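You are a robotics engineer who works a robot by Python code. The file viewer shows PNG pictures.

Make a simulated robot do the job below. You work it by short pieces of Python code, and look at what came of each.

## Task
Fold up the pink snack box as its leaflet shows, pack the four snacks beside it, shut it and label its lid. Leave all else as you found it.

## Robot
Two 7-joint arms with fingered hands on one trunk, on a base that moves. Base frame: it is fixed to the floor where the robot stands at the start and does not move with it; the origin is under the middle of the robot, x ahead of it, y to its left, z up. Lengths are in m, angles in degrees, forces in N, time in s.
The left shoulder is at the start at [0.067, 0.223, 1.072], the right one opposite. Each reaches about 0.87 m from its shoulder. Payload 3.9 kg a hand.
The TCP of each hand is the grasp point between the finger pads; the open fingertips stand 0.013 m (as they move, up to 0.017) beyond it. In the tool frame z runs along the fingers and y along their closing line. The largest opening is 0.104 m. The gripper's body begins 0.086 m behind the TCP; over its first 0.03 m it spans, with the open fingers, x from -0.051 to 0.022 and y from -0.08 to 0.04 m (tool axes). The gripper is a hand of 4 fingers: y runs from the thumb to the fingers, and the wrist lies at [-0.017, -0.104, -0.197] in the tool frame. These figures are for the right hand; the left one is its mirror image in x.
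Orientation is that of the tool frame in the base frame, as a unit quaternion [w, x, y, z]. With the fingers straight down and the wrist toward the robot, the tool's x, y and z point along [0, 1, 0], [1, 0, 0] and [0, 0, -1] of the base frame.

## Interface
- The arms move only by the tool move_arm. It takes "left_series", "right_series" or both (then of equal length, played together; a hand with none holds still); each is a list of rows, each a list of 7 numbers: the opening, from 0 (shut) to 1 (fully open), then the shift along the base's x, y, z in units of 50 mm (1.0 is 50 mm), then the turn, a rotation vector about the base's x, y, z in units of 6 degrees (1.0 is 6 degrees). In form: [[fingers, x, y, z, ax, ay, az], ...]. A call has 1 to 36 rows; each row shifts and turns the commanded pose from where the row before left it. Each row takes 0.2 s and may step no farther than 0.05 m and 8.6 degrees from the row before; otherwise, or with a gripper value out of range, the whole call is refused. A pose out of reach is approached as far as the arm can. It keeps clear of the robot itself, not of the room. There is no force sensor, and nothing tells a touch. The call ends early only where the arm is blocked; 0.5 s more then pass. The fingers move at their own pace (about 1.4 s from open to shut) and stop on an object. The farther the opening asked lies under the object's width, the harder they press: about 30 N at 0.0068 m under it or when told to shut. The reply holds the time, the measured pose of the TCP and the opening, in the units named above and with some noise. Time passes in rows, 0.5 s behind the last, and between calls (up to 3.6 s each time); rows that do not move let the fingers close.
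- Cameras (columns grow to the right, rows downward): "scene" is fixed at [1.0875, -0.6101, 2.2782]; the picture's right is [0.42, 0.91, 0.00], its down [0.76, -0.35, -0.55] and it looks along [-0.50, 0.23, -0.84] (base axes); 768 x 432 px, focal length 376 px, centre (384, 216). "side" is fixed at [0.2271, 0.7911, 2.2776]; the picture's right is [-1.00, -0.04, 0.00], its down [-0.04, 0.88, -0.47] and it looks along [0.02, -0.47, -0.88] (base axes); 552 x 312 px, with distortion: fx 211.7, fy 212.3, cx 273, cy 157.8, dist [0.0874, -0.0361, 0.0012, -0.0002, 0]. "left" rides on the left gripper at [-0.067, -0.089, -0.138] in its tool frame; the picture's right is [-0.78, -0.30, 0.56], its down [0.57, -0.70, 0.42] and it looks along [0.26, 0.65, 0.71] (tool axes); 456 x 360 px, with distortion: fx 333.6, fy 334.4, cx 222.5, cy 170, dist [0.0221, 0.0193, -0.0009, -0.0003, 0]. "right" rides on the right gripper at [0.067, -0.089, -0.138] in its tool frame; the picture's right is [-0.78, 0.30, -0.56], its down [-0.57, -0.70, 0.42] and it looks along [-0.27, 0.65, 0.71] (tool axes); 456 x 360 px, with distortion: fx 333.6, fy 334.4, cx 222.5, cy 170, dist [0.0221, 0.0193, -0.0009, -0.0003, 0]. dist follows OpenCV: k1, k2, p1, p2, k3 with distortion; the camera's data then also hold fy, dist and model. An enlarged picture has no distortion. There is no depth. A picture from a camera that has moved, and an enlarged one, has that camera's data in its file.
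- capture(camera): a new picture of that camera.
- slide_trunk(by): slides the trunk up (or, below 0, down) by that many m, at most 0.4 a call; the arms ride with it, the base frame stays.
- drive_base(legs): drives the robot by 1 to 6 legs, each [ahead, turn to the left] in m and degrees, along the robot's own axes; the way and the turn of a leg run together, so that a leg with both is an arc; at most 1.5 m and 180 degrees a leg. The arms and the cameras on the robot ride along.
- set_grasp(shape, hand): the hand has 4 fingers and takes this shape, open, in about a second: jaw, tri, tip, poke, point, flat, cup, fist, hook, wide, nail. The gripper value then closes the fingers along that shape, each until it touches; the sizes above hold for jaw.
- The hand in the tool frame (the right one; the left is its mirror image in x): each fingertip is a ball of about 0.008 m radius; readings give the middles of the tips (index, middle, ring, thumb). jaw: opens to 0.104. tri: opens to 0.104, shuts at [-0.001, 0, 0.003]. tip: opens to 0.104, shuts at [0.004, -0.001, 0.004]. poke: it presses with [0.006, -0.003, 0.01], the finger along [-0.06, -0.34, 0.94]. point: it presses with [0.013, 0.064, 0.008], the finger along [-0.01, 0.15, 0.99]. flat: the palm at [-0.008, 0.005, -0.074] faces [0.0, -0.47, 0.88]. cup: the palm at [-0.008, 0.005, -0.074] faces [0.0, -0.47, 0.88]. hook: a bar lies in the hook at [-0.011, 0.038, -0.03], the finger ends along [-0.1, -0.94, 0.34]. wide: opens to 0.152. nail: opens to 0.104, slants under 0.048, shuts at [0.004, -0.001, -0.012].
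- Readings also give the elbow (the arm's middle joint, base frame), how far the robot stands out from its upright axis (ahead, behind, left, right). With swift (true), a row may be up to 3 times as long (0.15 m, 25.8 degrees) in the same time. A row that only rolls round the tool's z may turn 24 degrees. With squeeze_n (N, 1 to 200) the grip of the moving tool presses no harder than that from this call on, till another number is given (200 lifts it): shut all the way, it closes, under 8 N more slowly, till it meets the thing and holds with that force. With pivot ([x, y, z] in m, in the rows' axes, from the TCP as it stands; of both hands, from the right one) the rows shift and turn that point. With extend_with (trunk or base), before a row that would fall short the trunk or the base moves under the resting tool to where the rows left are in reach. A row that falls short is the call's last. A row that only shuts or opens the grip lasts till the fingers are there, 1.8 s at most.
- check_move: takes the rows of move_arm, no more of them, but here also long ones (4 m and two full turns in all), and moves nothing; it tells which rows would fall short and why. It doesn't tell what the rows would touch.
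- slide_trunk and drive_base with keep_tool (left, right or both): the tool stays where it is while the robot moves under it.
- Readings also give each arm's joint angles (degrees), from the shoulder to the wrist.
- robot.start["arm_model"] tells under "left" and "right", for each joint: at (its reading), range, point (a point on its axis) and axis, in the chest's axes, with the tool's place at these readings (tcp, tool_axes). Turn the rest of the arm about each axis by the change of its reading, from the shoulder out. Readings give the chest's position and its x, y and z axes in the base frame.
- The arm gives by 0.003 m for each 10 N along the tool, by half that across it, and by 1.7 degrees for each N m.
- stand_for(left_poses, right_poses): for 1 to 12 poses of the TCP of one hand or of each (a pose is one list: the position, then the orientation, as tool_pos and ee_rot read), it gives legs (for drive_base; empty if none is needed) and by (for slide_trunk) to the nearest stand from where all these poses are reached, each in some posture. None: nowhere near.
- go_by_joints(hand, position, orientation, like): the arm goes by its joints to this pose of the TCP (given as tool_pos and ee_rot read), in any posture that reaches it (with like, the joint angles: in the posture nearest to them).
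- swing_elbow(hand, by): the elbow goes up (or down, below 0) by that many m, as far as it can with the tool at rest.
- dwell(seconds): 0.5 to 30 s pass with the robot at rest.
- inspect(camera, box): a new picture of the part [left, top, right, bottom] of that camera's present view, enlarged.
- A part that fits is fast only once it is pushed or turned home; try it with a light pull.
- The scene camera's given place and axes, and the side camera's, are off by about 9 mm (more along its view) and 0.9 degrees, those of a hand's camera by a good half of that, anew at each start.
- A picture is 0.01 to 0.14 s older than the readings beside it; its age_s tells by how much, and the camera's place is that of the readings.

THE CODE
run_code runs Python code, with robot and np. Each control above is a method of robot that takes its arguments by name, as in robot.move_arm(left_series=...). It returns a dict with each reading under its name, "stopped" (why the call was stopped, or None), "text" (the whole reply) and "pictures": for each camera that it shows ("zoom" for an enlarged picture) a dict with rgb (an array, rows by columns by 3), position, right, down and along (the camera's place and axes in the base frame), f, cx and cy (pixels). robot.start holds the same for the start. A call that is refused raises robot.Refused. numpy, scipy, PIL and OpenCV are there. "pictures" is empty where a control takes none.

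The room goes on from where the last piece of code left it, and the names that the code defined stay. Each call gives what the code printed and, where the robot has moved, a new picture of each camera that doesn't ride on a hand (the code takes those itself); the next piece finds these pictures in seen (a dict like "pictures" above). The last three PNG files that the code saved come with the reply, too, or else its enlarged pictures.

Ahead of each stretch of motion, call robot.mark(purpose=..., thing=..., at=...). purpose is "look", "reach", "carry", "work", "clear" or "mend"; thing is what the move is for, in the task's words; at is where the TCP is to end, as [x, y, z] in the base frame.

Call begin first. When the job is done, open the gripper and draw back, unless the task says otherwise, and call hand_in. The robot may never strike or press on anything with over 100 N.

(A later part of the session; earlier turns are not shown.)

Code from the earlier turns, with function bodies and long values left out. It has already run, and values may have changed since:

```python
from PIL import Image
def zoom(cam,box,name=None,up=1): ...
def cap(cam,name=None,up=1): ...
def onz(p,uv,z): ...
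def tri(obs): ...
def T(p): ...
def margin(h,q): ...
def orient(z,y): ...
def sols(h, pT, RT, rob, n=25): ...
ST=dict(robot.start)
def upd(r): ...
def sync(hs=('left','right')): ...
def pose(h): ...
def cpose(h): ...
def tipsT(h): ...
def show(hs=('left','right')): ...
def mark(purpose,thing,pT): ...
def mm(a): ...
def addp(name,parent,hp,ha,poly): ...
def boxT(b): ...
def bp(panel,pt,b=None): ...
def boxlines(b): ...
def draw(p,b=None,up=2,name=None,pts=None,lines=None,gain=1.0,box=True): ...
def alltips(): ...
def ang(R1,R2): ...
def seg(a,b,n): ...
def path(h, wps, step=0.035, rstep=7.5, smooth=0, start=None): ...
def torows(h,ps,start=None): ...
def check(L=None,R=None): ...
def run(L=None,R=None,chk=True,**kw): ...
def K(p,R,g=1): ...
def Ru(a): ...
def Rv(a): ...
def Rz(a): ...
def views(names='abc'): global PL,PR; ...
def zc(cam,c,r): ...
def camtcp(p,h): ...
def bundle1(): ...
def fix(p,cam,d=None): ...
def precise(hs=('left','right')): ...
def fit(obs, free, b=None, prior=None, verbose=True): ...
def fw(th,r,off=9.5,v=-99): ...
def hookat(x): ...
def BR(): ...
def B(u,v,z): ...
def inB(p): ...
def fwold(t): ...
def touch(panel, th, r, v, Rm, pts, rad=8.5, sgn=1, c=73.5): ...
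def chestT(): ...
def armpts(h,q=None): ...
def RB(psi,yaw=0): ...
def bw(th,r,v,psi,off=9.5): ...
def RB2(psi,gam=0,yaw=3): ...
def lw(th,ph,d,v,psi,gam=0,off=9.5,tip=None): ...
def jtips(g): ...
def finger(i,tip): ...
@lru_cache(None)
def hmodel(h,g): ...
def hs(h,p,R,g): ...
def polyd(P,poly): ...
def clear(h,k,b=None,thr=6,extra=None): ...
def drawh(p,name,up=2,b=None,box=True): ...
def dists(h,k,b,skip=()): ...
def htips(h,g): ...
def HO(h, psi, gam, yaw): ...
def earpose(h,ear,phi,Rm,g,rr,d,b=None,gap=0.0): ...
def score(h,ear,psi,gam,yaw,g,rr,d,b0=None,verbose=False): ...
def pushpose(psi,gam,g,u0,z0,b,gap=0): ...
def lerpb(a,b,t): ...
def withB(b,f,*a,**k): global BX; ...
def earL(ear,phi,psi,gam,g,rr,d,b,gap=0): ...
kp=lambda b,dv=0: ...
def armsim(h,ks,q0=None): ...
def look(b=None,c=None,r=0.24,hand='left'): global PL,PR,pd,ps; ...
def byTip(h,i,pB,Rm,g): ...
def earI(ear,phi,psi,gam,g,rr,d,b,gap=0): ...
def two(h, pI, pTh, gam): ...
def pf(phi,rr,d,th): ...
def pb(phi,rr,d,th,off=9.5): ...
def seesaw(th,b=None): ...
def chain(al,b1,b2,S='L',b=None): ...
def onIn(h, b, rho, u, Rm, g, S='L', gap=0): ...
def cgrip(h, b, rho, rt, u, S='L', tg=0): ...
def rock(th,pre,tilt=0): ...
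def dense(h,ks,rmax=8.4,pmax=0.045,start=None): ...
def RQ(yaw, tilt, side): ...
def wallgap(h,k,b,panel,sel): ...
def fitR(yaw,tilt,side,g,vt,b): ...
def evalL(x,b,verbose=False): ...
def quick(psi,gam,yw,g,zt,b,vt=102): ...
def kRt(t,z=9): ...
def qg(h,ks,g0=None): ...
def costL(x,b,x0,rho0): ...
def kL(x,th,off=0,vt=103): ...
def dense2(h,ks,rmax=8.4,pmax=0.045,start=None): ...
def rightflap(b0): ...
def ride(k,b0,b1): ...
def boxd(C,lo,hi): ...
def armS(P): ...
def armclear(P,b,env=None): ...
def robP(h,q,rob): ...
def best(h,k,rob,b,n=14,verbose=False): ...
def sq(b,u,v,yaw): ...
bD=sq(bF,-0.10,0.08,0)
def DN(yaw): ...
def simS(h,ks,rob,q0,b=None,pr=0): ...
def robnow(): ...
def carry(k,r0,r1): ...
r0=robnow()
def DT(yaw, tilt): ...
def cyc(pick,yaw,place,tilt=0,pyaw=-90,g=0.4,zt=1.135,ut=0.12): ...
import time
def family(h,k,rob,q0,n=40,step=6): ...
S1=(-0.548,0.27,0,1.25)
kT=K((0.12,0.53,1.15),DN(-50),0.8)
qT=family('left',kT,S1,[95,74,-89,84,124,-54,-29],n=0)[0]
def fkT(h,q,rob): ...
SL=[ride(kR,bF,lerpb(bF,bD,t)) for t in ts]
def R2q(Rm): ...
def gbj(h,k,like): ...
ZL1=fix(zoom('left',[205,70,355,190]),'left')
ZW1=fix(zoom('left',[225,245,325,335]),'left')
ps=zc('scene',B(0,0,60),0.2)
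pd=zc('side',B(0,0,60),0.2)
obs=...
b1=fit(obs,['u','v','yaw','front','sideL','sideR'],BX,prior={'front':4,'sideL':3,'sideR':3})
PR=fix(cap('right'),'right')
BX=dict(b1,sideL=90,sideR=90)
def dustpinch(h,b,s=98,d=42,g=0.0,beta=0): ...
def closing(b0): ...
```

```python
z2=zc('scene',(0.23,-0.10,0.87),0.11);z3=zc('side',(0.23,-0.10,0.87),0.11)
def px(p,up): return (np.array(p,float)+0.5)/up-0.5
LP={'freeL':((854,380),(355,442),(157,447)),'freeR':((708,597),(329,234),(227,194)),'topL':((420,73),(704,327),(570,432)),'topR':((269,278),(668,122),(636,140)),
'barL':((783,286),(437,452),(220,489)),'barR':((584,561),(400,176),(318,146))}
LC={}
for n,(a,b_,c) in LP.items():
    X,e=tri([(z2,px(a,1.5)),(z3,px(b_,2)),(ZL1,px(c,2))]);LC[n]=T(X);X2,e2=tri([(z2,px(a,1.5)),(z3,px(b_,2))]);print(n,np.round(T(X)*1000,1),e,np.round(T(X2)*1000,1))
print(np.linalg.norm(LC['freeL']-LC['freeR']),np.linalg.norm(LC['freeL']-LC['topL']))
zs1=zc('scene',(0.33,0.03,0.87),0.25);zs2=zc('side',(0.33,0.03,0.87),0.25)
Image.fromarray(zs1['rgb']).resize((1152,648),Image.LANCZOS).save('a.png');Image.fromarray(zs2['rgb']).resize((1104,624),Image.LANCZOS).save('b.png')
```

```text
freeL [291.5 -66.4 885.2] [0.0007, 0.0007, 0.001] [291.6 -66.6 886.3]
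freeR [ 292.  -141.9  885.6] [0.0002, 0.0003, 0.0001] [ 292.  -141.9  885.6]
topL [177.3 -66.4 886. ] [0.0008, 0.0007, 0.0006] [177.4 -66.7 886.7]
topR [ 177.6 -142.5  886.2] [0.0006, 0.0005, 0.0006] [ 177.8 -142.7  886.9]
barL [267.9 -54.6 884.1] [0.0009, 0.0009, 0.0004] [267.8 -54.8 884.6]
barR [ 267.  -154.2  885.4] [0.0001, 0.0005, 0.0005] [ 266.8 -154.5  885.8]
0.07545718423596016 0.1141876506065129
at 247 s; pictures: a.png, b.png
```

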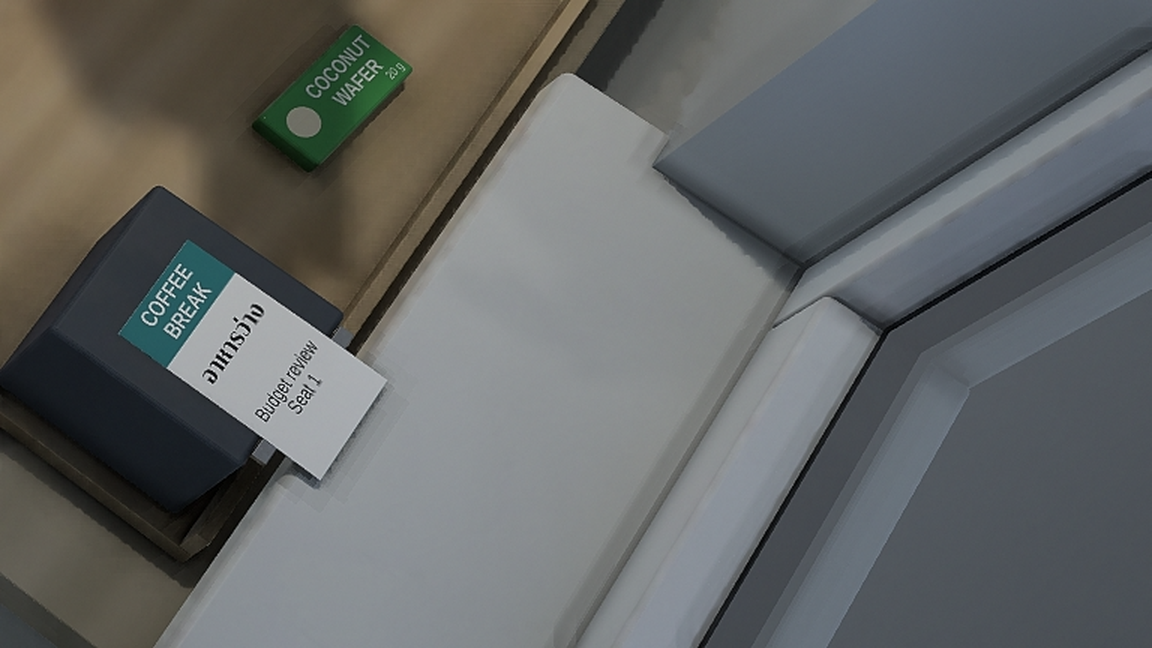

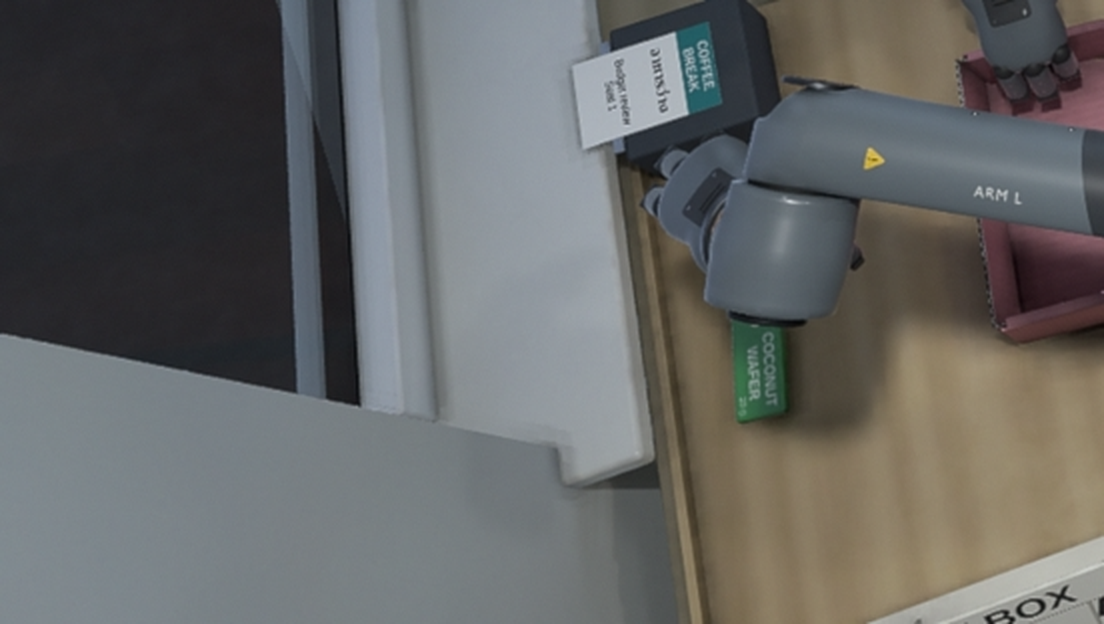

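```python
print({k:v for k,v in robot.start.items() if k not in('pictures','arm_model','text')}.keys());print(robot.start['text'][:1500])
def closing(b0,lend=42,du=0,n1=6,n2=4):
    out=[]
    for th in np.linspace(0,92,n1): out.append(dict(b0,dustL=th,dustR=th))
    for t in np.linspace(0,1,n2+1)[1:]: out.append(dict(b0,dustL=92,dustR=92,lid=lend*t,back=85+2*t,u=b0['u']+du*t))
    return out
def evalseq(h,ks,bs,rob,seeds,step=18,n=7,mid=5):
    res=[]
    for q0 in seeds:
        for q in family(h,ks[mid],rob,q0,n=n,step=step):
            a=simS(h,ks[mid::-1],rob,q,bs[mid::-1]);c=simS(h,ks[mid:],rob,q,bs[mid:]);o=a[::-1]+c[1:]
            if max(x[1] for x in o)>1.5e-3: continue
            res.append((round(min(x[2] for x in o)[0]*1000),min(x[2] for x in o)[1],round(min(margin(h,x[0]) for x in o)),[np.round(o[i][0]).astype(int).tolist() for i in(0,mid,-1)]))
    res.sort(key=lambda r:-min(r[0],50)-2*min(r[2],15));return res
b=dict(BX,yaw=0,u=-0.10);C_=closing(b);t0=time.time()
for rob in [(-0.55,0.08,0,1.33),(-0.584,0.08,0,1.33),(-0.55,0.08,0,1.42),(-0.548,0.27,0,1.33)]:
    for h,seeds in(('right',[[100,25,-110,100,-150,-50,-90],[100,25,-110,100,30,50,90]]),('left',[[100,25,-110,100,150,-50,-30],[100,25,-110,100,-30,50,120]])):
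        r=evalseq(h,[dustpinch(h,c) for c in C_],C_,rob,seeds);print(rob,h,r[:1])
print(time.time()-t0)
```

```text
dict_keys(['stopped', 'clock', 'left_tool_pos', 'left_ee_rot', 'left_width', 'left_shape', 'left_fingertips', 'left_joint angles', 'left_elbow', 'right_tool_pos', 'right_ee_rot', 'right_width', 'right_shape', 'right_fingertips', 'right_joint angles', 'right_elbow', 'trunk travel left (down, up)', 'robot x, y, heading', 'stands out', 'chest position', 'chest axes'])
clock: 0.0
left_tool_pos: [0.3957, 0.4594, 0.9713]
left_ee_rot: [0.001, 0.708, 0.707, 0.0]
left_width: 0.1034
left_shape: jaw
left_fingertips: [[-0.0126, 0.0593, 0.0033], [0.0104, 0.0593, 0.0038], [0.0347, 0.0598, -0.0003], [0.0006, -0.0597, 0.0004]]
left_joint angles: [-9.1, 52.0, 44.9, 134.8, 68.3, -102.2, 13.0]
left_elbow: [0.0519, 0.4637, 0.9095]
right_tool_pos: [0.5055, 0.0045, 0.9671]
right_ee_rot: [0.0, 0.707, 0.707, 0.0]
right_width: 0.1036
right_shape: jaw
right_fingertips: [[0.0125, 0.0587, 0.0029], [-0.0113, 0.0604, 0.0045], [-0.0353, 0.0594, 0.0004], [-0.0005, -0.0599, 0.0017]]
right_joint angles: [84.4, 50.0, -57.7, 108.9, -116.7, 92.6, -107.3]
right_elbow: [0.3482, -0.3497, 1.1198]
trunk travel left (down, up): [-0.525, 0.415]
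robot x, y, heading: [0.0027, -0.0002, -0.2]
stands out: [0.583, 0.235, 0.535, 0.416]
chest position: [0.0006, -0.0002, 1.0718]
chest axes: [[1.0, 0.0, -0.0001], [0.0, 1.0, -0.0001], [0.0001, 0.0001, 1.0]]
(-0.55, 0.08, 0, 1.33) right []
(-0.55, 0.08, 0, 1.33) left []
(-0.584, 0.08, 0, 1.33) right [(101, 'tuck/fore', 0, [[69, 75, -94, 141, -159, 71, -79], [119, 47, -144, 111, -150, -18, -127], [86, 17, -142, 37, -161, -85, -83]])]
(-0.584, 0.08, 0, 1.33) left [(49, 'leaf/fore', 1, [[13, 69, -66, 143, -9, -74, 87], [62, 76, -85, 129, 90, -33, -36], [64, 34, -77, 53, 134, -85, -59]])]
(-0.55, 0.08, 0, 1.42) right [(105, 'tuck/fore', 14, [[-15, 48, -53, 129, -27, -61, 73], [61, 70, -101, 125, 69, -20, -25], [59, 25, -83, 41, 135, -81, -69]])]
(-0.55, 0.08, 0, 1.42) left [(54, 'leaf/fore', 12, [[32, 69, -99, 131, -22, -70, 111], [76, 65, -125, 110, -22, 8, 69], [64, 22, -135, 31, 6, 80, 85]])]
(-0.548, 0.27, 0, 1.33) right []
(-0.548, 0.27, 0, 1.33) left [(38, 'leaf/fore', 10, [[89, 27, -118, 134, 27, -91, 142], [104, 36, -128, 111, -9, -2, 93], [81, 11, -134, 44, 13, 69, 100]])]
20.433300018310547
at 247 s; pictures: none, as the robot has not moved
```

```python
zw1=zc('scene',(0.2,0.13,0.82),0.07)
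Image.fromarray(np.clip(255*(zw1['rgb']/255.)**(1/1.4),0,255).astype(np.uint8)).resize((1152,648),Image.LANCZOS).save('a.png')
Image.fromarray(np.clip(255*(ZW1['rgb']/255.)**(1/1.4),0,255).astype(np.uint8)).resize((ZW1['rgb'].shape[1]*2,ZW1['rgb'].shape[0]*2),Image.LANCZOS).save('b.png')
for z in(0.824,0.828,0.832): print(z,np.round(T(onz(z3o if 'z3o' in globals() else zc('side',(0.2,0.127,0.82),0.09),np.array([(472,153),(603,123),(628,456),(488,488)])/2,z))*1000,1).tolist())
```

```text
0.824 [[214.2, 78.7, 824.0], [174.7, 83.3, 824.0], [183.8, 182.1, 824.0], [224.6, 177.1, 824.0]]
0.828 [[212.9, 79.8, 828.0], [173.6, 84.4, 828.0], [182.6, 183.0, 828.0], [223.3, 178.0, 828.0]]
0.832 [[211.7, 81.0, 832.0], [172.4, 85.5, 832.0], [181.4, 183.9, 832.0], [222.0, 178.9, 832.0]]
at 251 s; pictures: a.png, b.png
```

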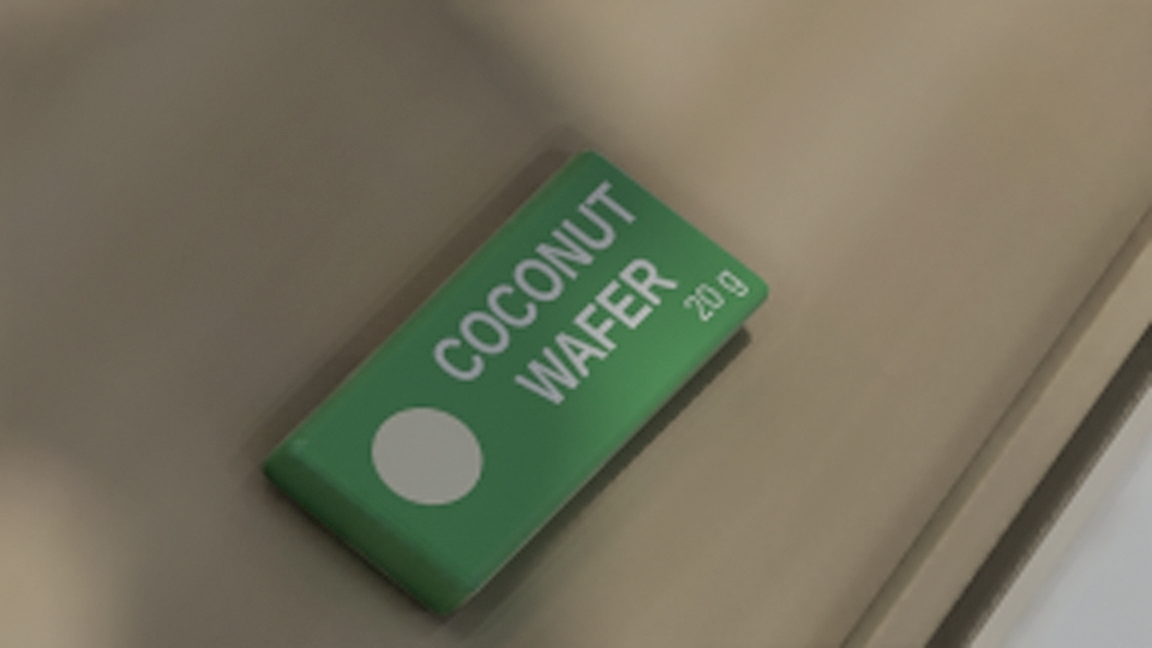

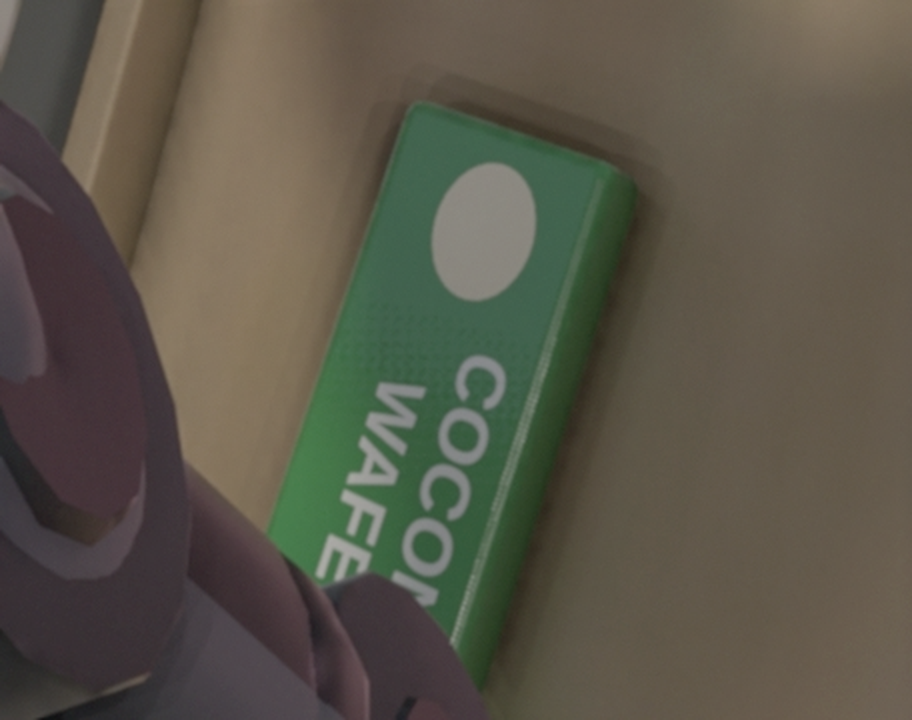

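```python
z3w=zc('side',(0.2,0.127,0.82),0.09)
X,e=tri([(zw1,px((428,456),1.5)),(ZW1,px((484,231),2)),(z3w,px((541,188),2))]);print('disc',np.round(T(X)*1000,1),e);zt=T(X)[2]
print(np.round(T(onz(zw1,px([(588,148),(773,292),(462,590),(290,437)],1.5),zt-0.001))*1000,1).tolist())
print(np.round(T(onz(ZW1,px([(414,100),(612,162),(270,535),(450,645)],2),zt-0.001))*1000,1).tolist())
bD2=dict(BX,yaw=1.5)
# pivot about the pinch, and 15 mm to the right
pR,RRm=cpose('right');dR=Rz(7.0);cb=np.array([BX['u'],BX['v'],pR[2]]);nb=pR+dR@(cb-pR)+[0,-0.015,0];bD2.update(u=nb[0],v=nb[1]);print(nb)
kW=K((0.2005,0.129,0.8295),DN(-6),0.58)
Lw=path('left',[((0.17,0.125,0.93),DN(-10),0.58),(kW[0]+[0,0,0.035],kW[1],0.58),(kW[0],None,0.58,0.018)],step=0.04,smooth=1)
check(Lw);o=simS('left',Lw,r0,ST['left_joint angles'],bD2,pr=3)
kP=withB(bD2,lambda:K(B(-4,-40,18.5),HO('left',0,90,0),0.3))
Lw2=path('left',[(kW[0]+[-0.01,0,0.05],kW[1],0.3),((0.07,0.08,0.95),DN(-50),0.3),(kP[0]+[0.03,0.005,0.105],DN(-85),0.3),(kP[0]+[0,0,0.04],kP[1],0.3),(kP[0],None,0.3,0.02)],start=kW,step=0.04,smooth=2)
o=simS('left',Lw2,r0,o[-1][0],bD2,pr=2)
for i,k in enumerate(Lw2):
    c=clear('left',K(k[0],k[1],0.5),bD2,thr=10)
    if c: print(i,c)
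```

```text
disc [196.4  96.6 824. ] [0.0005, 0.0006, 0.0007]
[[188.1, 179.3, 823.0], [226.8, 174.8, 823.0], [214.2, 76.3, 823.0], [177.0, 83.2, 823.0]]
[[214.9, 78.6, 823.0], [177.2, 81.8, 823.0], [222.5, 152.2, 823.0], [187.1, 159.0, 823.0]]
[-0.1013  0.0659  0.8443]
every row is in reach
0 [0.1  0.11 1.07] [ 90  73 -84  84 116 -52 -19] e0.000 m48 169 tuck/fore [-0.31  0.28  1.29]
3 [0.14 0.12 0.99] [ 88  66 -96  81  99 -37   9] e0.000 m51 124 tuck/fore [-0.28  0.26  1.27]
6 [0.19 0.13 0.9 ] [  82   51 -103   64   87  -29   32] e0.000 m43 69 tuck/fore [-0.24  0.21  1.22]
9 [0.2  0.13 0.83] [  74   39 -101   45   92  -26   24] e0.000 m43 12 tuck/fore [-0.23  0.17  1.16]
0 [0.19 0.13 0.85] [  78   44 -104   55   89  -26   31] e0.000 m43 37 tuck/fore [-0.23  0.19  1.19]
2 [0.17 0.12 0.89] [  82   54 -104   69   89  -26   27] e0.000 m42 70 tuck/fore [-0.25  0.22  1.23]
4 [0.13 0.1  0.91] [ 83  62 -99  80  98 -29   6] e0.000 m47 85 tuck/fore [-0.27  0.25  1.24]
6 [0.09 0.09 0.94] [ 81  68 -92  88 109 -34 -15] e0.000 m54 97 tuck/fore [-0.29  0.28  1.25]
8 [0.04 0.07 0.95] [ 79  73 -88  96 116 -40 -30] e0.000 m47 97 tuck/fore [-0.31  0.29  1.25]
10 [-0.02  0.05  0.94] [ 77  78 -85 105 120 -43 -43] e0.000 m39 82 tuck/fore [-0.33  0.31  1.26]
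12 [-0.07  0.03  0.93] [ 74  79 -84 111 123 -47 -55] e0.000 m32 60 tuck/fore [-0.34  0.31  1.25]
14 [-0.1   0.03  0.88] [ 70  78 -86 114 120 -42 -58] e0.000 m29 23 tuck/fore [-0.34  0.31  1.24]
16 [-0.1   0.03  0.83] [ 67  75 -89 111 118 -38 -60] e0.000 m32 6 tuck/fore [-0.33  0.31  1.22]
0 ['WAFER/midtip 11']
14 ['lid/cam 3', 'tuck/cam 4']
15 ['lid/cam -4', 'tuck/cam 10', 'topR/mid1 7', 'inR/mid1 7']
16 ['base/midtip 5', 'lid/cam -7', 'efR/mid1 10', 'inR/mid1 7', 'BOARD/midtip 7']
at 253 s; pictures: scene, side, 554_zoom.png
```

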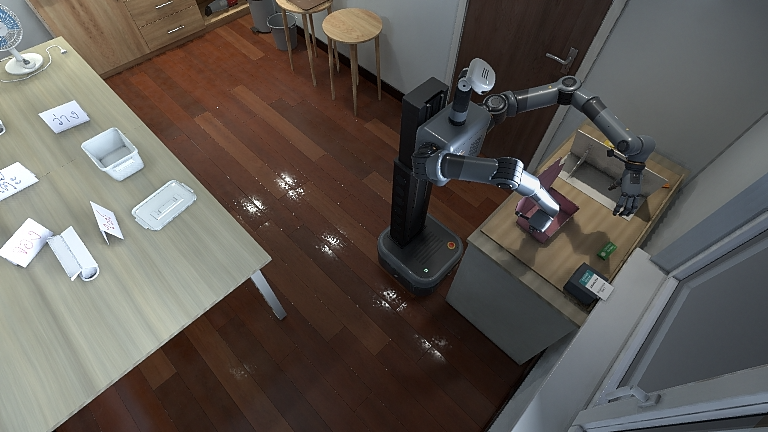

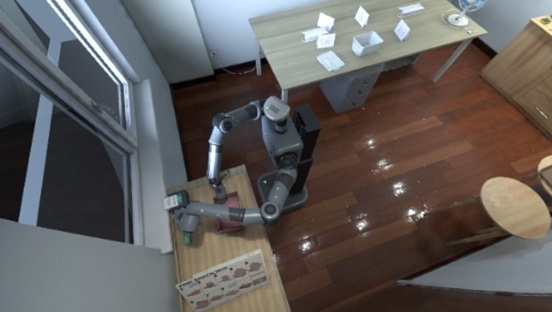

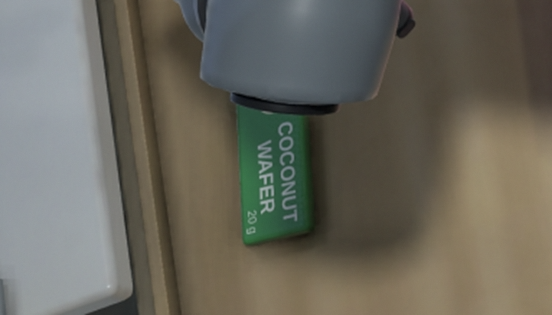

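```python
C_=closing(bD2,lend=40);t0=time.time()
for rob in [(-0.55,0.066,0,1.40),(-0.55,0.066,0,1.45),(-0.548,0.27,0,1.40),(-0.548,0.27,0,1.45)]:
    for h,seeds in(('right',[[100,25,-110,100,-150,-50,-90],[100,25,-110,100,30,50,90],[61,70,-101,125,69,-20,-25]]),('left',[[100,25,-110,100,150,-50,-30],[100,25,-110,100,-30,50,120]])):
        r=evalseq(h,[dustpinch(h,c) for c in C_],C_,rob,seeds,step=16,n=8);print(rob,h);[print('    ',x) for x in r[:3]]
print(time.time()-t0)
```

```text
(-0.55, 0.066, 0, 1.4) right
     (107, 'tuck/fore', 11, [[-7, 58, -59, 133, -23, -64, 80], [75, 70, -113, 127, 75, -15, -26], [63, 32, -89, 53, 140, -76, -68]])
     (107, 'tuck/fore', 11, [[-5, 60, -60, 133, -23, -64, 82], [82, 67, -122, 126, 72, -9, -20], [64, 32, -89, 53, 141, -76, -68]])
     (107, 'tuck/fore', 11, [[-5, 60, -60, 133, -23, -64, 82], [82, 67, -122, 126, 72, -9, -21], [64, 32, -89, 53, 141, -76, -68]])
(-0.55, 0.066, 0, 1.4) left
     (66, 'leaf/fore', 8, [[34, 69, -101, 136, -20, -74, 112], [82, 66, -129, 115, -16, 6, 66], [74, 30, -138, 51, 9, 70, 83]])
     (65, 'leaf/fore', 8, [[46, 69, -112, 136, -19, -75, 118], [80, 67, -126, 113, -27, 8, 76], [70, 32, -129, 49, 0, 71, 87]])
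     (64, 'leaf/fore', 8, [[57, 67, -123, 136, -17, -76, 126], [77, 68, -122, 111, -38, 10, 86], [66, 33, -121, 47, -9, 72, 90]])
(-0.55, 0.066, 0, 1.45) right
     (103, 'tuck/fore', 20, [[-23, 39, -45, 123, -29, -53, 64], [59, 66, -102, 120, 72, -19, -31], [57, 18, -81, 29, 131, -83, -75]])
     (103, 'tuck/fore', 20, [[-21, 41, -47, 123, -29, -54, 66], [67, 65, -111, 119, 70, -13, -25], [58, 17, -84, 28, 134, -83, -76]])
     (103, 'tuck/fore', 20, [[-21, 42, -47, 123, -29, -54, 67], [68, 64, -113, 119, 69, -12, -24], [58, 17, -84, 28, 134, -83, -76]])
(-0.55, 0.066, 0, 1.45) left
     (68, 'leaf/fore', 16, [[25, 64, -95, 126, -24, -70, 111], [69, 63, -121, 106, -26, 7, 71], [60, 21, -131, 28, 2, 78, 84]])
     (67, 'leaf/fore', 18, [[37, 64, -107, 126, -22, -72, 119], [67, 63, -117, 104, -37, 9, 81], [58, 21, -121, 25, -7, 79, 86]])
     (67, 'leaf/fore', 18, [[49, 62, -119, 126, -20, -73, 127], [63, 64, -112, 103, -48, 12, 90], [55, 21, -113, 23, -16, 80, 88]])
(-0.548, 0.27, 0, 1.4) right
     (86, 'tuck/fore', 12, [[-44, 41, -4, 132, 15, -39, 23], [1, 80, -27, 115, 107, -54, -82], [46, 37, -48, 37, 105, -103, -81]])
     (85, 'tuck/fore', 11, [[-43, 37, -3, 132, 17, -41, 18], [-5, 73, -18, 115, 100, -61, -80], [45, 36, -44, 37, 101, -104, -81]])
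     (83, 'tuck/fore', 10, [[-42, 29, 0, 133, 19, -45, 9], [-8, 64, -11, 115, 94, -68, -79], [44, 35, -39, 37, 96, -105, -80]])
(-0.548, 0.27, 0, 1.4) left
     (53, 'leaf/fore', 12, [[83, 17, -123, 121, 24, -89, 146], [94, 28, -128, 100, -23, -4, 106], [64, -2, -129, 14, 3, 75, 101]])
     (54, 'leaf/fore', 11, [[72, 21, -117, 120, 17, -93, 137], [93, 29, -128, 102, -13, -6, 94], [67, 0, -136, 20, 12, 73, 100]])
     (52, 'leaf/fore', 7, [[93, 11, -127, 122, 31, -83, 155], [94, 27, -128, 98, -34, -2, 117], [63, -3, -127, 11, 1, 77, 102]])
(-0.548, 0.27, 0, 1.45) right
(-0.548, 0.27, 0, 1.45) left
21.726378440856934
at 253 s; pictures: none, as the robot has not moved
```

```python
pR,RRm=cpose('right');kA=K(pR+[0,-0.015,0],Rz(7.0)@RRm,0)
mark('carry','pink snack box',kA[0])
run(None,seg(K(pR,RRm,0),kA,3))
kO=K(kA[0],kA[1],0.4)
mark('clear','pink snack box',kA[0]+[0,0,0.07])
run(None,[kO]);show(['right'])
BX=dict(bD2);look(BX,hand='right',c=B(0,0,60),r=0.2)
```

```text
t 255.4 stopped None robot [0.1648, 0.0657, 22.0] chest [0.1638, 0.067, 1.2033]
right jaw p [-0.0915 -0.0469  0.8433] err mm [ 0.5 -0.2 -1. ] rot err [ 0.1 -0.1 -0.2] w 0.0405 q [116.1, 10.4, -134.0, 78.2, -154.2, -27.7, -96.1] elb [-0.23 -0.28  1.32]
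   tips [[-104.3, -19.1, 839.0], [-83.9, -16.8, 840.0], [-63.1, -14.9, 842.5], [-88.1, -77.3, 841.4]]
at 256 s; pictures: scene, side, a.png, b.png, c.png
```

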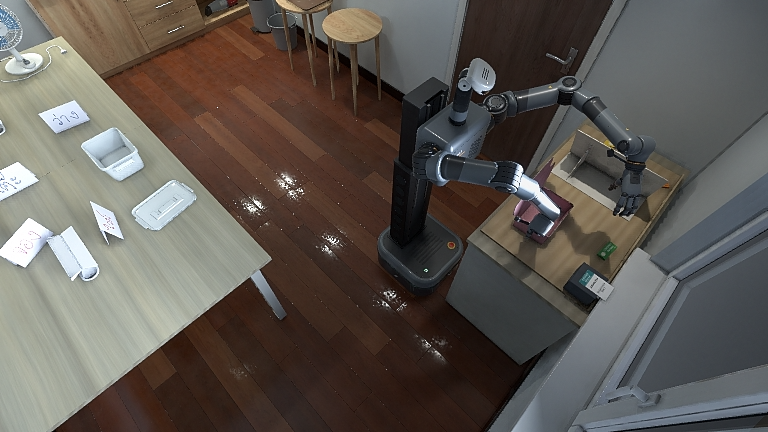

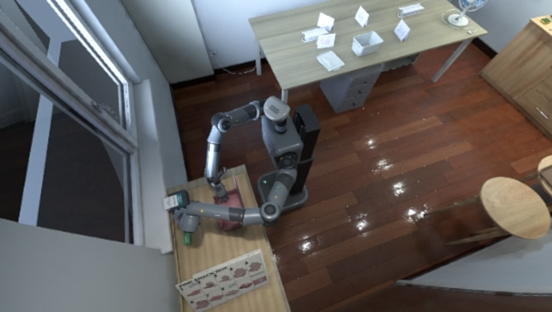

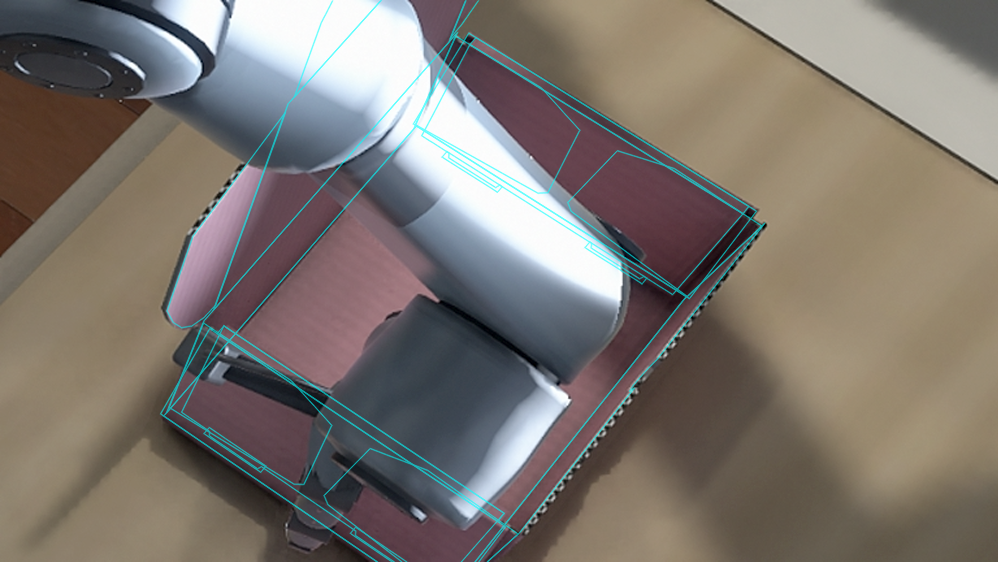

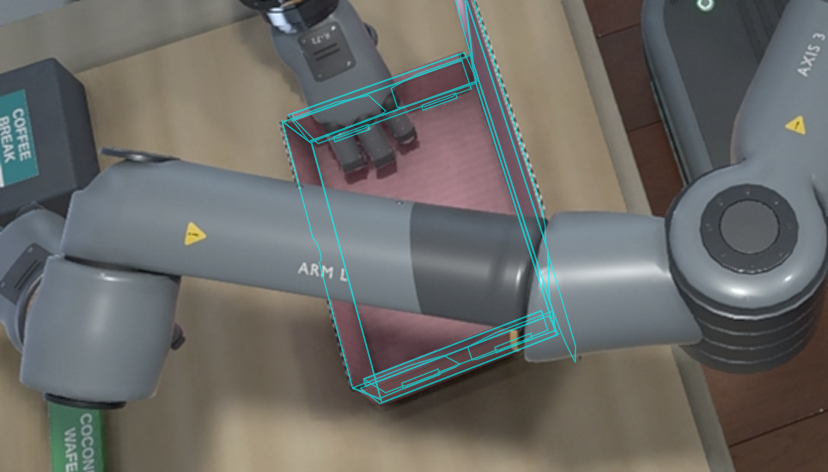

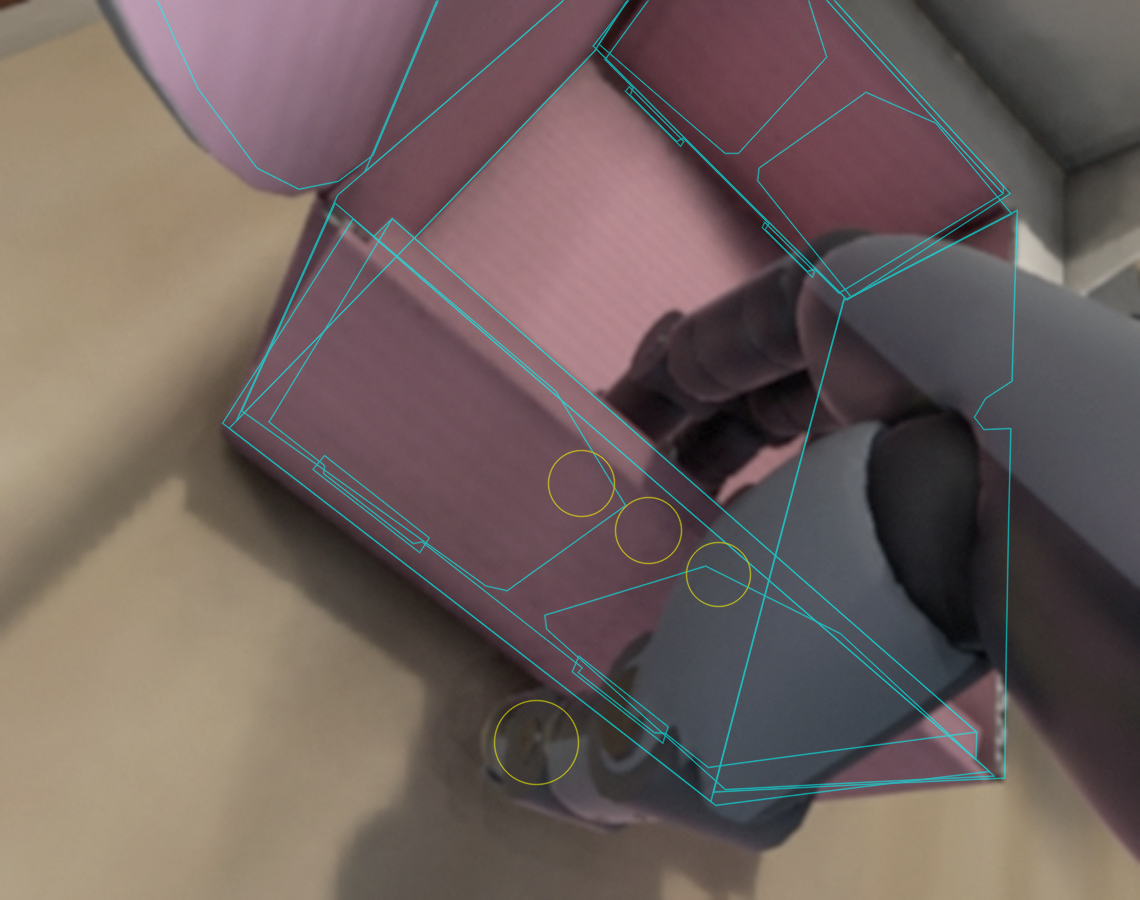

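```python
pR,RRm=cpose('right')
Rp=path('right',[(pR+[0.003,0,0.035],RRm,0.4),(pR+[0.008,-0.01,0.075],RRm,0.4),(pR+[0.0,-0.11,0.10],Rz(-14)@RRm,0.4)],step=0.04,smooth=1)
for i,k in enumerate(Rp): print(i,np.round(k[0],3),clear('right',k,BX,thr=12))
o=simS('right',Rp,r0,ST['right_joint angles'],BX);qa=o[-1][0];print(np.round(qa))
kPk=K((-0.29,-0.53,0.90),DN(25),0.4)
for q0 in([-10,45,-20,125,0,-60,40],[30,60,-70,120,-20,-50,60]):
  qP=family('right',kPk,r0,q0,n=0)[0];print(np.round(qP),np.round(robP('right',qP,r0)[3],2))
  for t in np.linspace(0,1,9):
    q=qa+(qP-qa)*t;k=fkT('right',q,r0);print('  ',round(t,2),np.round(k[0],3),clear('right',k,BX,thr=30),np.round(k[1][:,2],1))
Rp2=path('right',[((-0.22,-0.42,0.93),DN(45),0.4),(kPk[0],kPk[1],0.4)],step=0.045,start=Rp[-1],smooth=1)
o=simS('right',Rp2,r0,qa,BX,pr=2)
```

```text
0 [-0.089 -0.048  0.876] []
1 [-0.086 -0.052  0.899] ['topR/idxtip 11', 'inR/idxtip 11']
2 [-0.085 -0.064  0.916] []
3 [-0.087 -0.09   0.928] []
4 [-0.089 -0.123  0.936] []
5 [-0.092 -0.157  0.944] []
[ 132.   30. -142.  100. -149.  -26.  -95.]
[-66.  58.  36. 144.  78. -45. -18.] [-0.71 -0.59  1.17]
   0.0 [-0.092 -0.157  0.944] [] [-0. -0. -1.]
   0.12 [-0.27   0.012  0.969] ['lid/palm -13', 'tuck/palm -3', 'dustR/palm -17'] [-0.6  0.5 -0.6]
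   0.25 [-0.274  0.081  1.125] ['lid/palm 26', 'tuck/palm -8'] [-0.5  0.8  0.3]
   0.38 [-0.136  0.014  1.216] ['tuck/palm 20'] [0.2 0.6 0.8]
   0.5 [-0.005 -0.145  1.169] [] [0.8 0.1 0.5]
   0.62 [ 0.021 -0.321  1.046] [] [ 1.  -0.3 -0.1]
   0.75 [-0.055 -0.456  0.937] [] [ 0.7 -0.4 -0.6]
   0.88 [-0.173 -0.529  0.889] [] [ 0.3 -0.2 -0.9]
   1.0 [-0.284 -0.538  0.895] [] [-0.  0. -1.]
[  84.  147. -136.  131.  -57.   22.  114.] [-0.66 -0.59  1.29]
   0.0 [-0.092 -0.157  0.944] [] [-0. -0. -1.]
   0.12 [-0.089 -0.165  0.961] [] [-0.3  0.4 -0.9]
   0.25 [-0.064 -0.196  0.98 ] [] [-0.2  0.8 -0.6]
   0.38 [-0.036 -0.262  0.987] [] [ 0.2  0.9 -0.2]
   0.5 [-0.032 -0.355  0.97 ] [] [ 0.8  0.7 -0.1]
   0.62 [-0.069 -0.447  0.936] [] [ 1.   0.1 -0.2]
   0.75 [-0.142 -0.511  0.902] [] [ 0.8 -0.3 -0.6]
   0.88 [-0.225 -0.534  0.887] [] [ 0.3 -0.3 -0.9]
   1.0 [-0.29 -0.53  0.9 ] [] [-0. -0. -1.]
0 [-0.11 -0.19  0.94] [ 134   37 -145  108 -147  -22  -98] e0.000 m2 200 dustR/fore [-0.28 -0.39  1.43]
2 [-0.15 -0.27  0.94] [ 134   56 -147  124 -164   -9  -86] e0.008 m0 244 dustR/fore [-0.31 -0.48  1.43]
4 [-0.18 -0.34  0.93] [ 125   75 -147  128 -150    1 -110] e0.068 m0 274 dustR/fore [-0.35 -0.57  1.38]
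6 [-0.22 -0.42  0.93] [ -16  147  -11  133 -144  -14 -109] e0.000 m0 365 cab/fore [-0.44 -0.54  1.43]
8 [-0.27 -0.49  0.91] [   1  142  -42  136 -143  -14 -117] e0.000 m5 395 cab/fore [-0.49 -0.57  1.42]
9 [-0.29 -0.53  0.9 ] [   8  141  -57  134 -141  -15 -123] e0.000 m6 413 cab/fore [-0.51 -0.58  1.41]
at 256 s; pictures: none, as the robot has not moved
```

```python
S2=(-0.55,0.066,0,1.44);C_=closing(BX,lend=40);KC=[dustpinch('right',c) for c in C_]
for pk,yw in [((-0.164,-0.62,0.90),60),((-0.164,-0.62,0.86),30),((-0.20,-0.62,0.80),10)]:
    kPk=K(pk,DN(yw),0.4)
    Rp2=path('right',[((-0.10,-0.36,0.95),DN(75),0.4),(kPk[0],kPk[1],0.4)],step=0.045,start=Rp[-1],smooth=2)
    o=simS('right',Rp2,r0,qa,BX);print(pk,yw,np.round(o[-1][0]),'e%.3f'%max(x[1] for x in o),min(margin('right',x[0]) for x in o),np.round(robP('right',o[-1][0],r0)[3],2))
    k2=carry(kPk,r0,S2);P3=path('right',[(KC[0][0]+[0,-0.10,0.03],KC[0][1],0.4),(KC[0][0],None,0.4)],start=k2,step=0.045,smooth=1)
    for q0 in [o[-1][0]]+[family('right',kPk,r0,s,n=0)[0] for s in([10,45,-30,100,0,-40,40],)]:
        o2=simS('right',P3+KC,S2,q0,[BX]*len(P3)+C_);n=len(P3)
        print('    from',np.round(q0),'e%.3f'%max(x[1] for x in o2),'m%d'%min(margin('right',x[0]) for x in o2),[np.round(o2[i][0]).astype(int).tolist() for i in(n,n+5,-1)])
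```

```text
(-0.164, -0.62, 0.9) 60 [  94.   84. -147.   70. -164.  -62. -121.] e0.090 0.0 [-0.36 -0.62  1.29]
    from [  94.   84. -147.   70. -164.  -62. -121.] e0.073 m0 [[-34, 23, -9, 127, -164, 46, -172], [101, 39, -144, 100, -127, -19, -159], [68, 7, -143, 16, -164, -85, -87]]
    from [ 12. 110. -40. 101. 150. -49. -85.] e0.247 m0 [[-66, 147, 23, 142, 164, 46, -31], [-66, 147, 29, 135, 81, 5, -23], [-66, 147, 25, 115, 1, 33, 78]]
(-0.164, -0.62, 0.86) 30 [  98.   98. -147.   92. -164.  -26. -109.] e0.075 0.0 [-0.43 -0.64  1.29]
    from [  98.   98. -147.   92. -164.  -26. -109.] e0.042 m0 [[-34, 23, -9, 127, -164, 46, -172], [101, 39, -144, 100, -127, -19, -159], [68, 7, -143, 16, -164, -85, -87]]
    from [-45. 133. -18. 111.  62.  26.  33.] e0.247 m0 [[-66, 147, 23, 142, 164, 46, -31], [-66, 147, 29, 135, 81, 5, -23], [-66, 147, 25, 115, 1, 33, 78]]
(-0.2, -0.62, 0.8) 10 [  97.  106. -147.  106. -164.   -3. -102.] e0.064 0.0 [-0.47 -0.65  1.29]
    from [  97.  106. -147.  106. -164.   -3. -102.] e0.034 m0 [[-34, 23, -9, 127, -164, 46, -172], [101, 39, -144, 100, -127, -19, -159], [68, 7, -143, 16, -164, -85, -87]]
    from [-49.  91.  -0. 116.  43. -10.  35.] e0.000 m11 [[-31, 26, -38, 124, -28, -50, 47], [37, 66, -75, 121, 72, -34, -39], [53, 23, -69, 40, 120, -83, -69]]
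at 256 s; pictures: none, as the robot has not moved
```

```python
Rp=path('right',[(pR+[0.003,0,0.04],RRm,0.4),(pR+[0.008,-0.01,0.085],RRm,0.4),((-0.05,-0.33,0.96),Rz(-8)@RRm,0.4)],step=0.043,smooth=1)
o=simS('right',Rp,r0,ST['right_joint angles'],BX);qa=o[-1][0];print(np.round(qa),max(x[1] for x in o),min(margin('right',x[0]) for x in o))
kPk=K((-0.15,-0.62,0.88),DN(25),0.4);k2=carry(kPk,r0,S2);P3=path('right',[(KC[0][0]+[0,-0.10,0.03],KC[0][1],0.4),(KC[0][0],None,0.4)],start=k2,step=0.045,smooth=1);n=len(P3)
cands=[]
for m,q,el in sols('right',kPk[0],kPk[1],r0,40):
    if any(np.abs(q-s).max()<20 for s in cands): continue
    cands.append(q)
    o2=simS('right',P3+KC,S2,q,[BX]*n+C_);ks=[fkT('right',qa+(q-qa)*t,r0) for t in np.linspace(0,1,15)];Pp=np.array([k[0] for k in ks])
    print(np.round(q).astype(int),np.round(el,2),'| e%.3f'%max(x[1] for x in o2),'m%d'%min(margin('right',x[0]) for x in o2),np.round(o2[n][0]).astype(int),'| vmax %.2f zmin %.2f zmax %.2f'%(Pp[:,1].max(),Pp[:,2].min(),Pp[:,2].max()),[c for k in ks for c in clear('right',k,BX,thr=30)][:2])
```

```text
[ 123.   50. -147.   89. -164.  -47. -105.] 0.026882371303955818 0.0
[ -15   44   30   94 -106   75  132] [-0.56 -0.58  1.01] | e0.007 m0 [ -50  -23   -4  125 -164   41  138] | vmax -0.03 zmin 0.88 zmax 1.04 []
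[ 30 114 -81 107  -2  18  84] [-0.5  -0.65  1.3 ] | e0.010 m0 [  67   59 -136  128  -18  -71  137] | vmax -0.24 zmin 0.85 zmax 0.97 []
[ 10 115 -61 108   5  18  79] [-0.5  -0.64  1.31] | e0.010 m0 [  67   59 -136  128  -18  -71  137] | vmax -0.22 zmin 0.85 zmax 0.96 []
[-36  79  18 115  90 -42 -21] [-0.58 -0.65  1.17] | e0.000 m9 [-34  20 -35 124 -28 -49  39] | vmax -0.09 zmin 0.86 zmax 1.14 []
[-14  38  26 115  63 -80 -30] [-0.56 -0.56  0.99] | e0.000 m8 [-46 -12 -27 124 -23 -43   1] | vmax -0.01 zmin 0.88 zmax 1.29 ['dustR/thumbtip 26', 'tuck/thumb2 19']
[ 24 115 -59 115 133 -17 -42] [-0.5  -0.64  1.31] | e0.010 m0 [  67   59 -136  128  -18  -71  137] | vmax -0.18 zmin 0.87 zmax 1.10 []
[-38  89   7  95 -54  34 123] [-0.55 -0.66  1.21] | e0.247 m0 [-66 147  12 138 -18 -44 150] | vmax -0.16 zmin 0.83 zmax 0.95 []
[ 47 115 -81 117 127 -18 -39] [-0.5  -0.65  1.31] | e0.010 m0 [  67   59 -136  128  -18  -71  137] | vmax -0.19 zmin 0.87 zmax 1.10 []
[  76  114 -125  105  -13   20   91] [-0.51 -0.65  1.29] | e0.010 m0 [  67   59 -136  128  -18  -71  137] | vmax -0.28 zmin 0.87 zmax 0.99 []
[-47  99   7  97 -34  26 111] [-0.53 -0.66  1.25] | e0.000 m0 [ -5  57 -63 126 -27 -60  85] | vmax -0.17 zmin 0.84 zmax 0.95 []
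[ 83   3 129 115 137 100  45] [-0.21 -0.34  1.15] | e0.183 m0 [ 77 -23 147 113 164  88  64] | vmax 0.15 zmin 0.88 zmax 1.78 []
[   3   15   38  114   43 -101  -44] [-0.47 -0.46  0.93] | e0.000 m0 [-49 -23 -26 124 -19 -42 -13] | vmax 0.03 zmin 0.88 zmax 1.41 ['lid/idxtip 24', 'tuck/idxtip 22']
[  15    6   64  102 -152  108  105] [-0.42 -0.43  0.93] | e0.007 m0 [ -50  -23   -4  125 -164   41  138] | vmax 0.12 zmin 0.88 zmax 1.34 []
[-65 103  34 112 115 -22 -29] [-0.53 -0.65  1.28] | e0.000 m0 [-28  31 -40 124 -29 -52  52] | vmax -0.13 zmin 0.88 zmax 1.08 []
[104  24 146 116 116  78  30] [-0.21 -0.4   1.29] | e0.183 m0 [ 77 -23 147 113 164  88  64] | vmax 0.12 zmin 0.88 zmax 1.81 []
[  46   -6   76  107   -5 -114  -84] [-0.3  -0.34  1.  ] | e0.127 m0 [  87  -23  147  117  -14  -84 -113] | vmax 0.05 zmin 0.88 zmax 1.62 ['lid/thumbtip 17', 'tuck/idxtip 3']
[ -49  147  -10   94 -128  -33 -114] [-0.37 -0.56  1.37] | e0.034 m0 [ -34   23   -9  127 -164   46 -172] | vmax -0.28 zmin 0.87 zmax 0.95 []
at 256 s; pictures: none, as the robot has not moved
```

```python
Rp=path('right',[(pR+[0.003,0,0.04],RRm,0.4),(pR+[0.008,-0.01,0.08],RRm,0.4),((-0.07,-0.17,0.935),Rz(-5)@RRm,0.4)],step=0.043,smooth=1)
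o=simS('right',Rp,r0,ST['right_joint angles'],BX);qa=o[-1][0];print(np.round(qa),max(x[1] for x in o),min(margin('right',x[0]) for x in o))
Fm=family('right',Rp[-1],r0,qa,n=16,step=15)
Rp2=path('right',[((-0.07,-0.40,0.93),DN(65),0.4),(kPk[0],kPk[1],0.4)],step=0.045,start=Rp[-1],smooth=2)
for q in Fm:
    o1=simS('right',Rp2,r0,q,BX);o2=simS('right',P3+KC,S2,o1[-1][0],[BX]*n+C_)
    print(np.round(q).astype(int),np.round(robP('right',q,r0)[3],2),'%d'%(armclear(robP('right',q,r0),BX)[0]*1000),'| e%.3f m%d'%(max(x[1] for x in o1),min(margin('right',x[0]) for x in o1)),np.round(o1[-1][0]).astype(int),'| e%.3f m%d'%(max(x[1] for x in o2),min(margin('right',x[0]) for x in o2)),np.round(o2[n][0]).astype(int))
```

```text
[ 127.   30. -142.   92. -154.  -35.  -99.] 1.39911407578017e-05 5.25106409769424
[ 127   30 -142   92 -154  -35  -99] [-0.25 -0.36  1.4 ] 205 | e0.069 m0 [ 101   98 -147   93 -164  -23 -105] | e0.051 m0 [ -34   23   -9  127 -164   46 -172]
at 256 s; pictures: none, as the robot has not moved
```

```python
kM=K((-0.06,-0.34,0.96),Ru(25)@DN(90),0.4);print(np.round(kM[1][:,2],2))
Rp=path('right',[(pR+[0.003,0,0.04],RRm,0.4),(pR+[0.008,-0.01,0.085],RRm,0.4),kM],step=0.043,smooth=1)
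o=simS('right',Rp,r0,ST['right_joint angles'],BX);qa=o[-1][0];print(np.round(qa),max(x[1] for x in o),min(margin('right',x[0]) for x in o),[c for k in Rp for c in clear('right',k,BX,thr=10)])
out=[]
for pk,yw,tl in [((-0.15,-0.62,0.88),25,0),((-0.12,-0.58,0.90),10,0),((-0.12,-0.58,0.90),10,25),((-0.12,-0.58,0.90),50,20)]:
  kPk=K(pk,Rv(-tl)@DN(yw),0.4);k2=carry(kPk,r0,S2);P3=path('right',[(KC[0][0]+[0,-0.10,0.03],KC[0][1],0.4),(KC[0][0],None,0.4)],start=k2,step=0.06,smooth=1);n=len(P3);cands=[]
  for m,q,el in sols('right',kPk[0],kPk[1],r0,30):
    if q[2]>45 or any(np.abs(q-s).max()<20 for s in cands): continue
    cands.append(q)
    o2=simS('right',P3+KC,S2,q,[BX]*n+C_)
    if max(x[1] for x in o2)>0.002: continue
    ks=[fkT('right',qa+(q-qa)*t,r0) for t in np.linspace(0,1,15)];Pp=np.array([k[0] for k in ks]);out.append((kPk,q))
    print(len(out)-1,pk,yw,tl,np.round(q).astype(int),np.round(el,2),'| m%d'%min(margin('right',x[0]) for x in o2),np.round(o2[n][0]).astype(int),'| vmax %.2f zmin %.2f zmax %.2f len %.2f'%(Pp[:,1].max(),Pp[:,2].min(),Pp[:,2].max(),np.linalg.norm(np.diff(Pp,axis=0),axis=1).sum()),[c for k in ks for c in clear('right',k,BX,thr=40)][:2])
```

```text
[ 0.    0.42 -0.91]
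[ 110.   64. -140.   85. -156.  -63. -121.] 5.2384622055313494e-05 6.86633346775514 []
0 (-0.15, -0.62, 0.88) 25 0 [-31  70  18 115  84 -51 -21] [-0.59 -0.64  1.12] | m9 [-36  15 -34 124 -28 -48  33] | vmax -0.19 zmin 0.86 zmax 1.17 len 1.07 []
1 (-0.15, -0.62, 0.88) 25 0 [-18  44  24 115  67 -74 -27] [-0.57 -0.58  1.01] | m8 [-43  -6 -28 124 -24 -44   9] | vmax -0.14 zmin 0.87 zmax 1.24 len 1.20 []
2 (-0.15, -0.62, 0.88) 25 0 [  1  17  37 114  45 -99 -42] [-0.49 -0.48  0.93] | m0 [-49 -23 -26 124 -19 -42 -13] | vmax -0.09 zmin 0.88 zmax 1.36 len 1.41 []
3 (-0.15, -0.62, 0.88) 25 0 [-53  98  25 113 108 -26 -25] [-0.54 -0.66  1.26] | m0 [-28  31 -40 124 -29 -52  53] | vmax -0.23 zmin 0.87 zmax 1.10 len 1.02 []
4 (-0.12, -0.58, 0.9) 10 0 [ -2  18  25 121  35 -91 -19] [-0.5  -0.48  0.93] | m0 [-49 -23 -26 124 -19 -42 -13] | vmax -0.08 zmin 0.90 zmax 1.32 len 1.29 []
5 (-0.12, -0.58, 0.9) 10 0 [ -6 118 -38 122  41  -6  63] [-0.49 -0.64  1.32] | m0 [ 11  64 -79 127 -25 -64  99] | vmax -0.27 zmin 0.90 zmax 1.06 len 0.71 []
6 (-0.12, -0.58, 0.9) 10 0 [-40  94  13 122  65 -29  26] [-0.54 -0.66  1.23] | m10 [-26  35 -42 124 -28 -53  57] | vmax -0.23 zmin 0.90 zmax 1.11 len 0.89 []
7 (-0.12, -0.58, 0.9) 10 0 [ 36 115 -76 125  53 -12  46] [-0.5  -0.65  1.31] | m12 [  32   67 -100  127  -23  -67  112] | vmax -0.28 zmin 0.90 zmax 1.09 len 0.72 []
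8 (-0.12, -0.58, 0.9) 10 0 [  66  115 -105  126   54  -15   42] [-0.51 -0.65  1.3 ] | m12 [  54   64 -123  128  -20  -70  127] | vmax -0.28 zmin 0.90 zmax 1.11 len 0.73 []
9 (-0.12, -0.58, 0.9) 10 0 [-66 105  31 120  62 -19  36] [-0.52 -0.65  1.28] | m0 [-12  52 -56 125 -27 -58  78] | vmax -0.24 zmin 0.90 zmax 1.08 len 0.89 []
10 (-0.12, -0.58, 0.9) 10 25 [-43  71  12 108 -66   7 128] [-0.62 -0.64  1.14] | m0 [ -4  57 -63 126 -27 -60  86] | vmax -0.19 zmin 0.88 zmax 1.00 len 0.67 []
11 (-0.12, -0.58, 0.9) 10 25 [-45  73   7 114 -26  -2  88] [-0.62 -0.64  1.15] | m0 [-11  52 -57 125 -27 -58  79] | vmax -0.20 zmin 0.88 zmax 1.01 len 0.68 []
12 (-0.12, -0.58, 0.9) 10 25 [-41  61  10 125  34 -17  20] [-0.64 -0.62  1.1 ] | m9 [-37  13 -33 124 -27 -47  32] | vmax -0.16 zmin 0.89 zmax 1.08 len 0.82 []
13 (-0.12, -0.58, 0.9) 10 25 [-35  47  15 127  47 -29  -2] [-0.64 -0.58  1.04] | m8 [-41   2 -30 124 -26 -45  18] | vmax -0.13 zmin 0.89 zmax 1.12 len 0.93 []
14 (-0.12, -0.58, 0.9) 10 25 [-20  15  26 128  48 -58 -29] [-0.59 -0.46  0.94] | m0 [-49 -23 -26 124 -19 -42 -13] | vmax -0.06 zmin 0.90 zmax 1.25 len 1.21 []
15 (-0.12, -0.58, 0.9) 50 20 [-35  85   3  99 -33  33  76] [-0.56 -0.66  1.19] | m0 [ -7  56 -61 126 -27 -60  84] | vmax -0.24 zmin 0.86 zmax 0.97 len 0.63 []
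16 (-0.12, -0.58, 0.9) 50 20 [-34  77  19 115 111 -37 -64] [-0.58 -0.65  1.16] | m9 [-38   9 -32 124 -27 -46  27] | vmax -0.20 zmin 0.86 zmax 1.14 len 1.01 []
17 (-0.12, -0.58, 0.9) 50 20 [-23  53  23 117  89 -59 -59] [-0.58 -0.61  1.05] | m8 [-43  -4 -29 124 -25 -44  11] | vmax -0.15 zmin 0.88 zmax 1.20 len 1.10 []
18 (-0.12, -0.58, 0.9) 50 20 [-11  30  30 117  73 -80 -62] [-0.54 -0.53  0.96] | m0 [-49 -23 -26 124 -19 -42 -13] | vmax -0.11 zmin 0.90 zmax 1.28 len 1.24 []
19 (-0.12, -0.58, 0.9) 50 20 [   9    7   45  116   52 -105  -74] [-0.45 -0.42  0.93] | m0 [-49 -23 -26 124 -19 -42 -13] | vmax -0.07 zmin 0.90 zmax 1.41 len 1.47 []
at 256 s; pictures: none, as the robot has not moved
```

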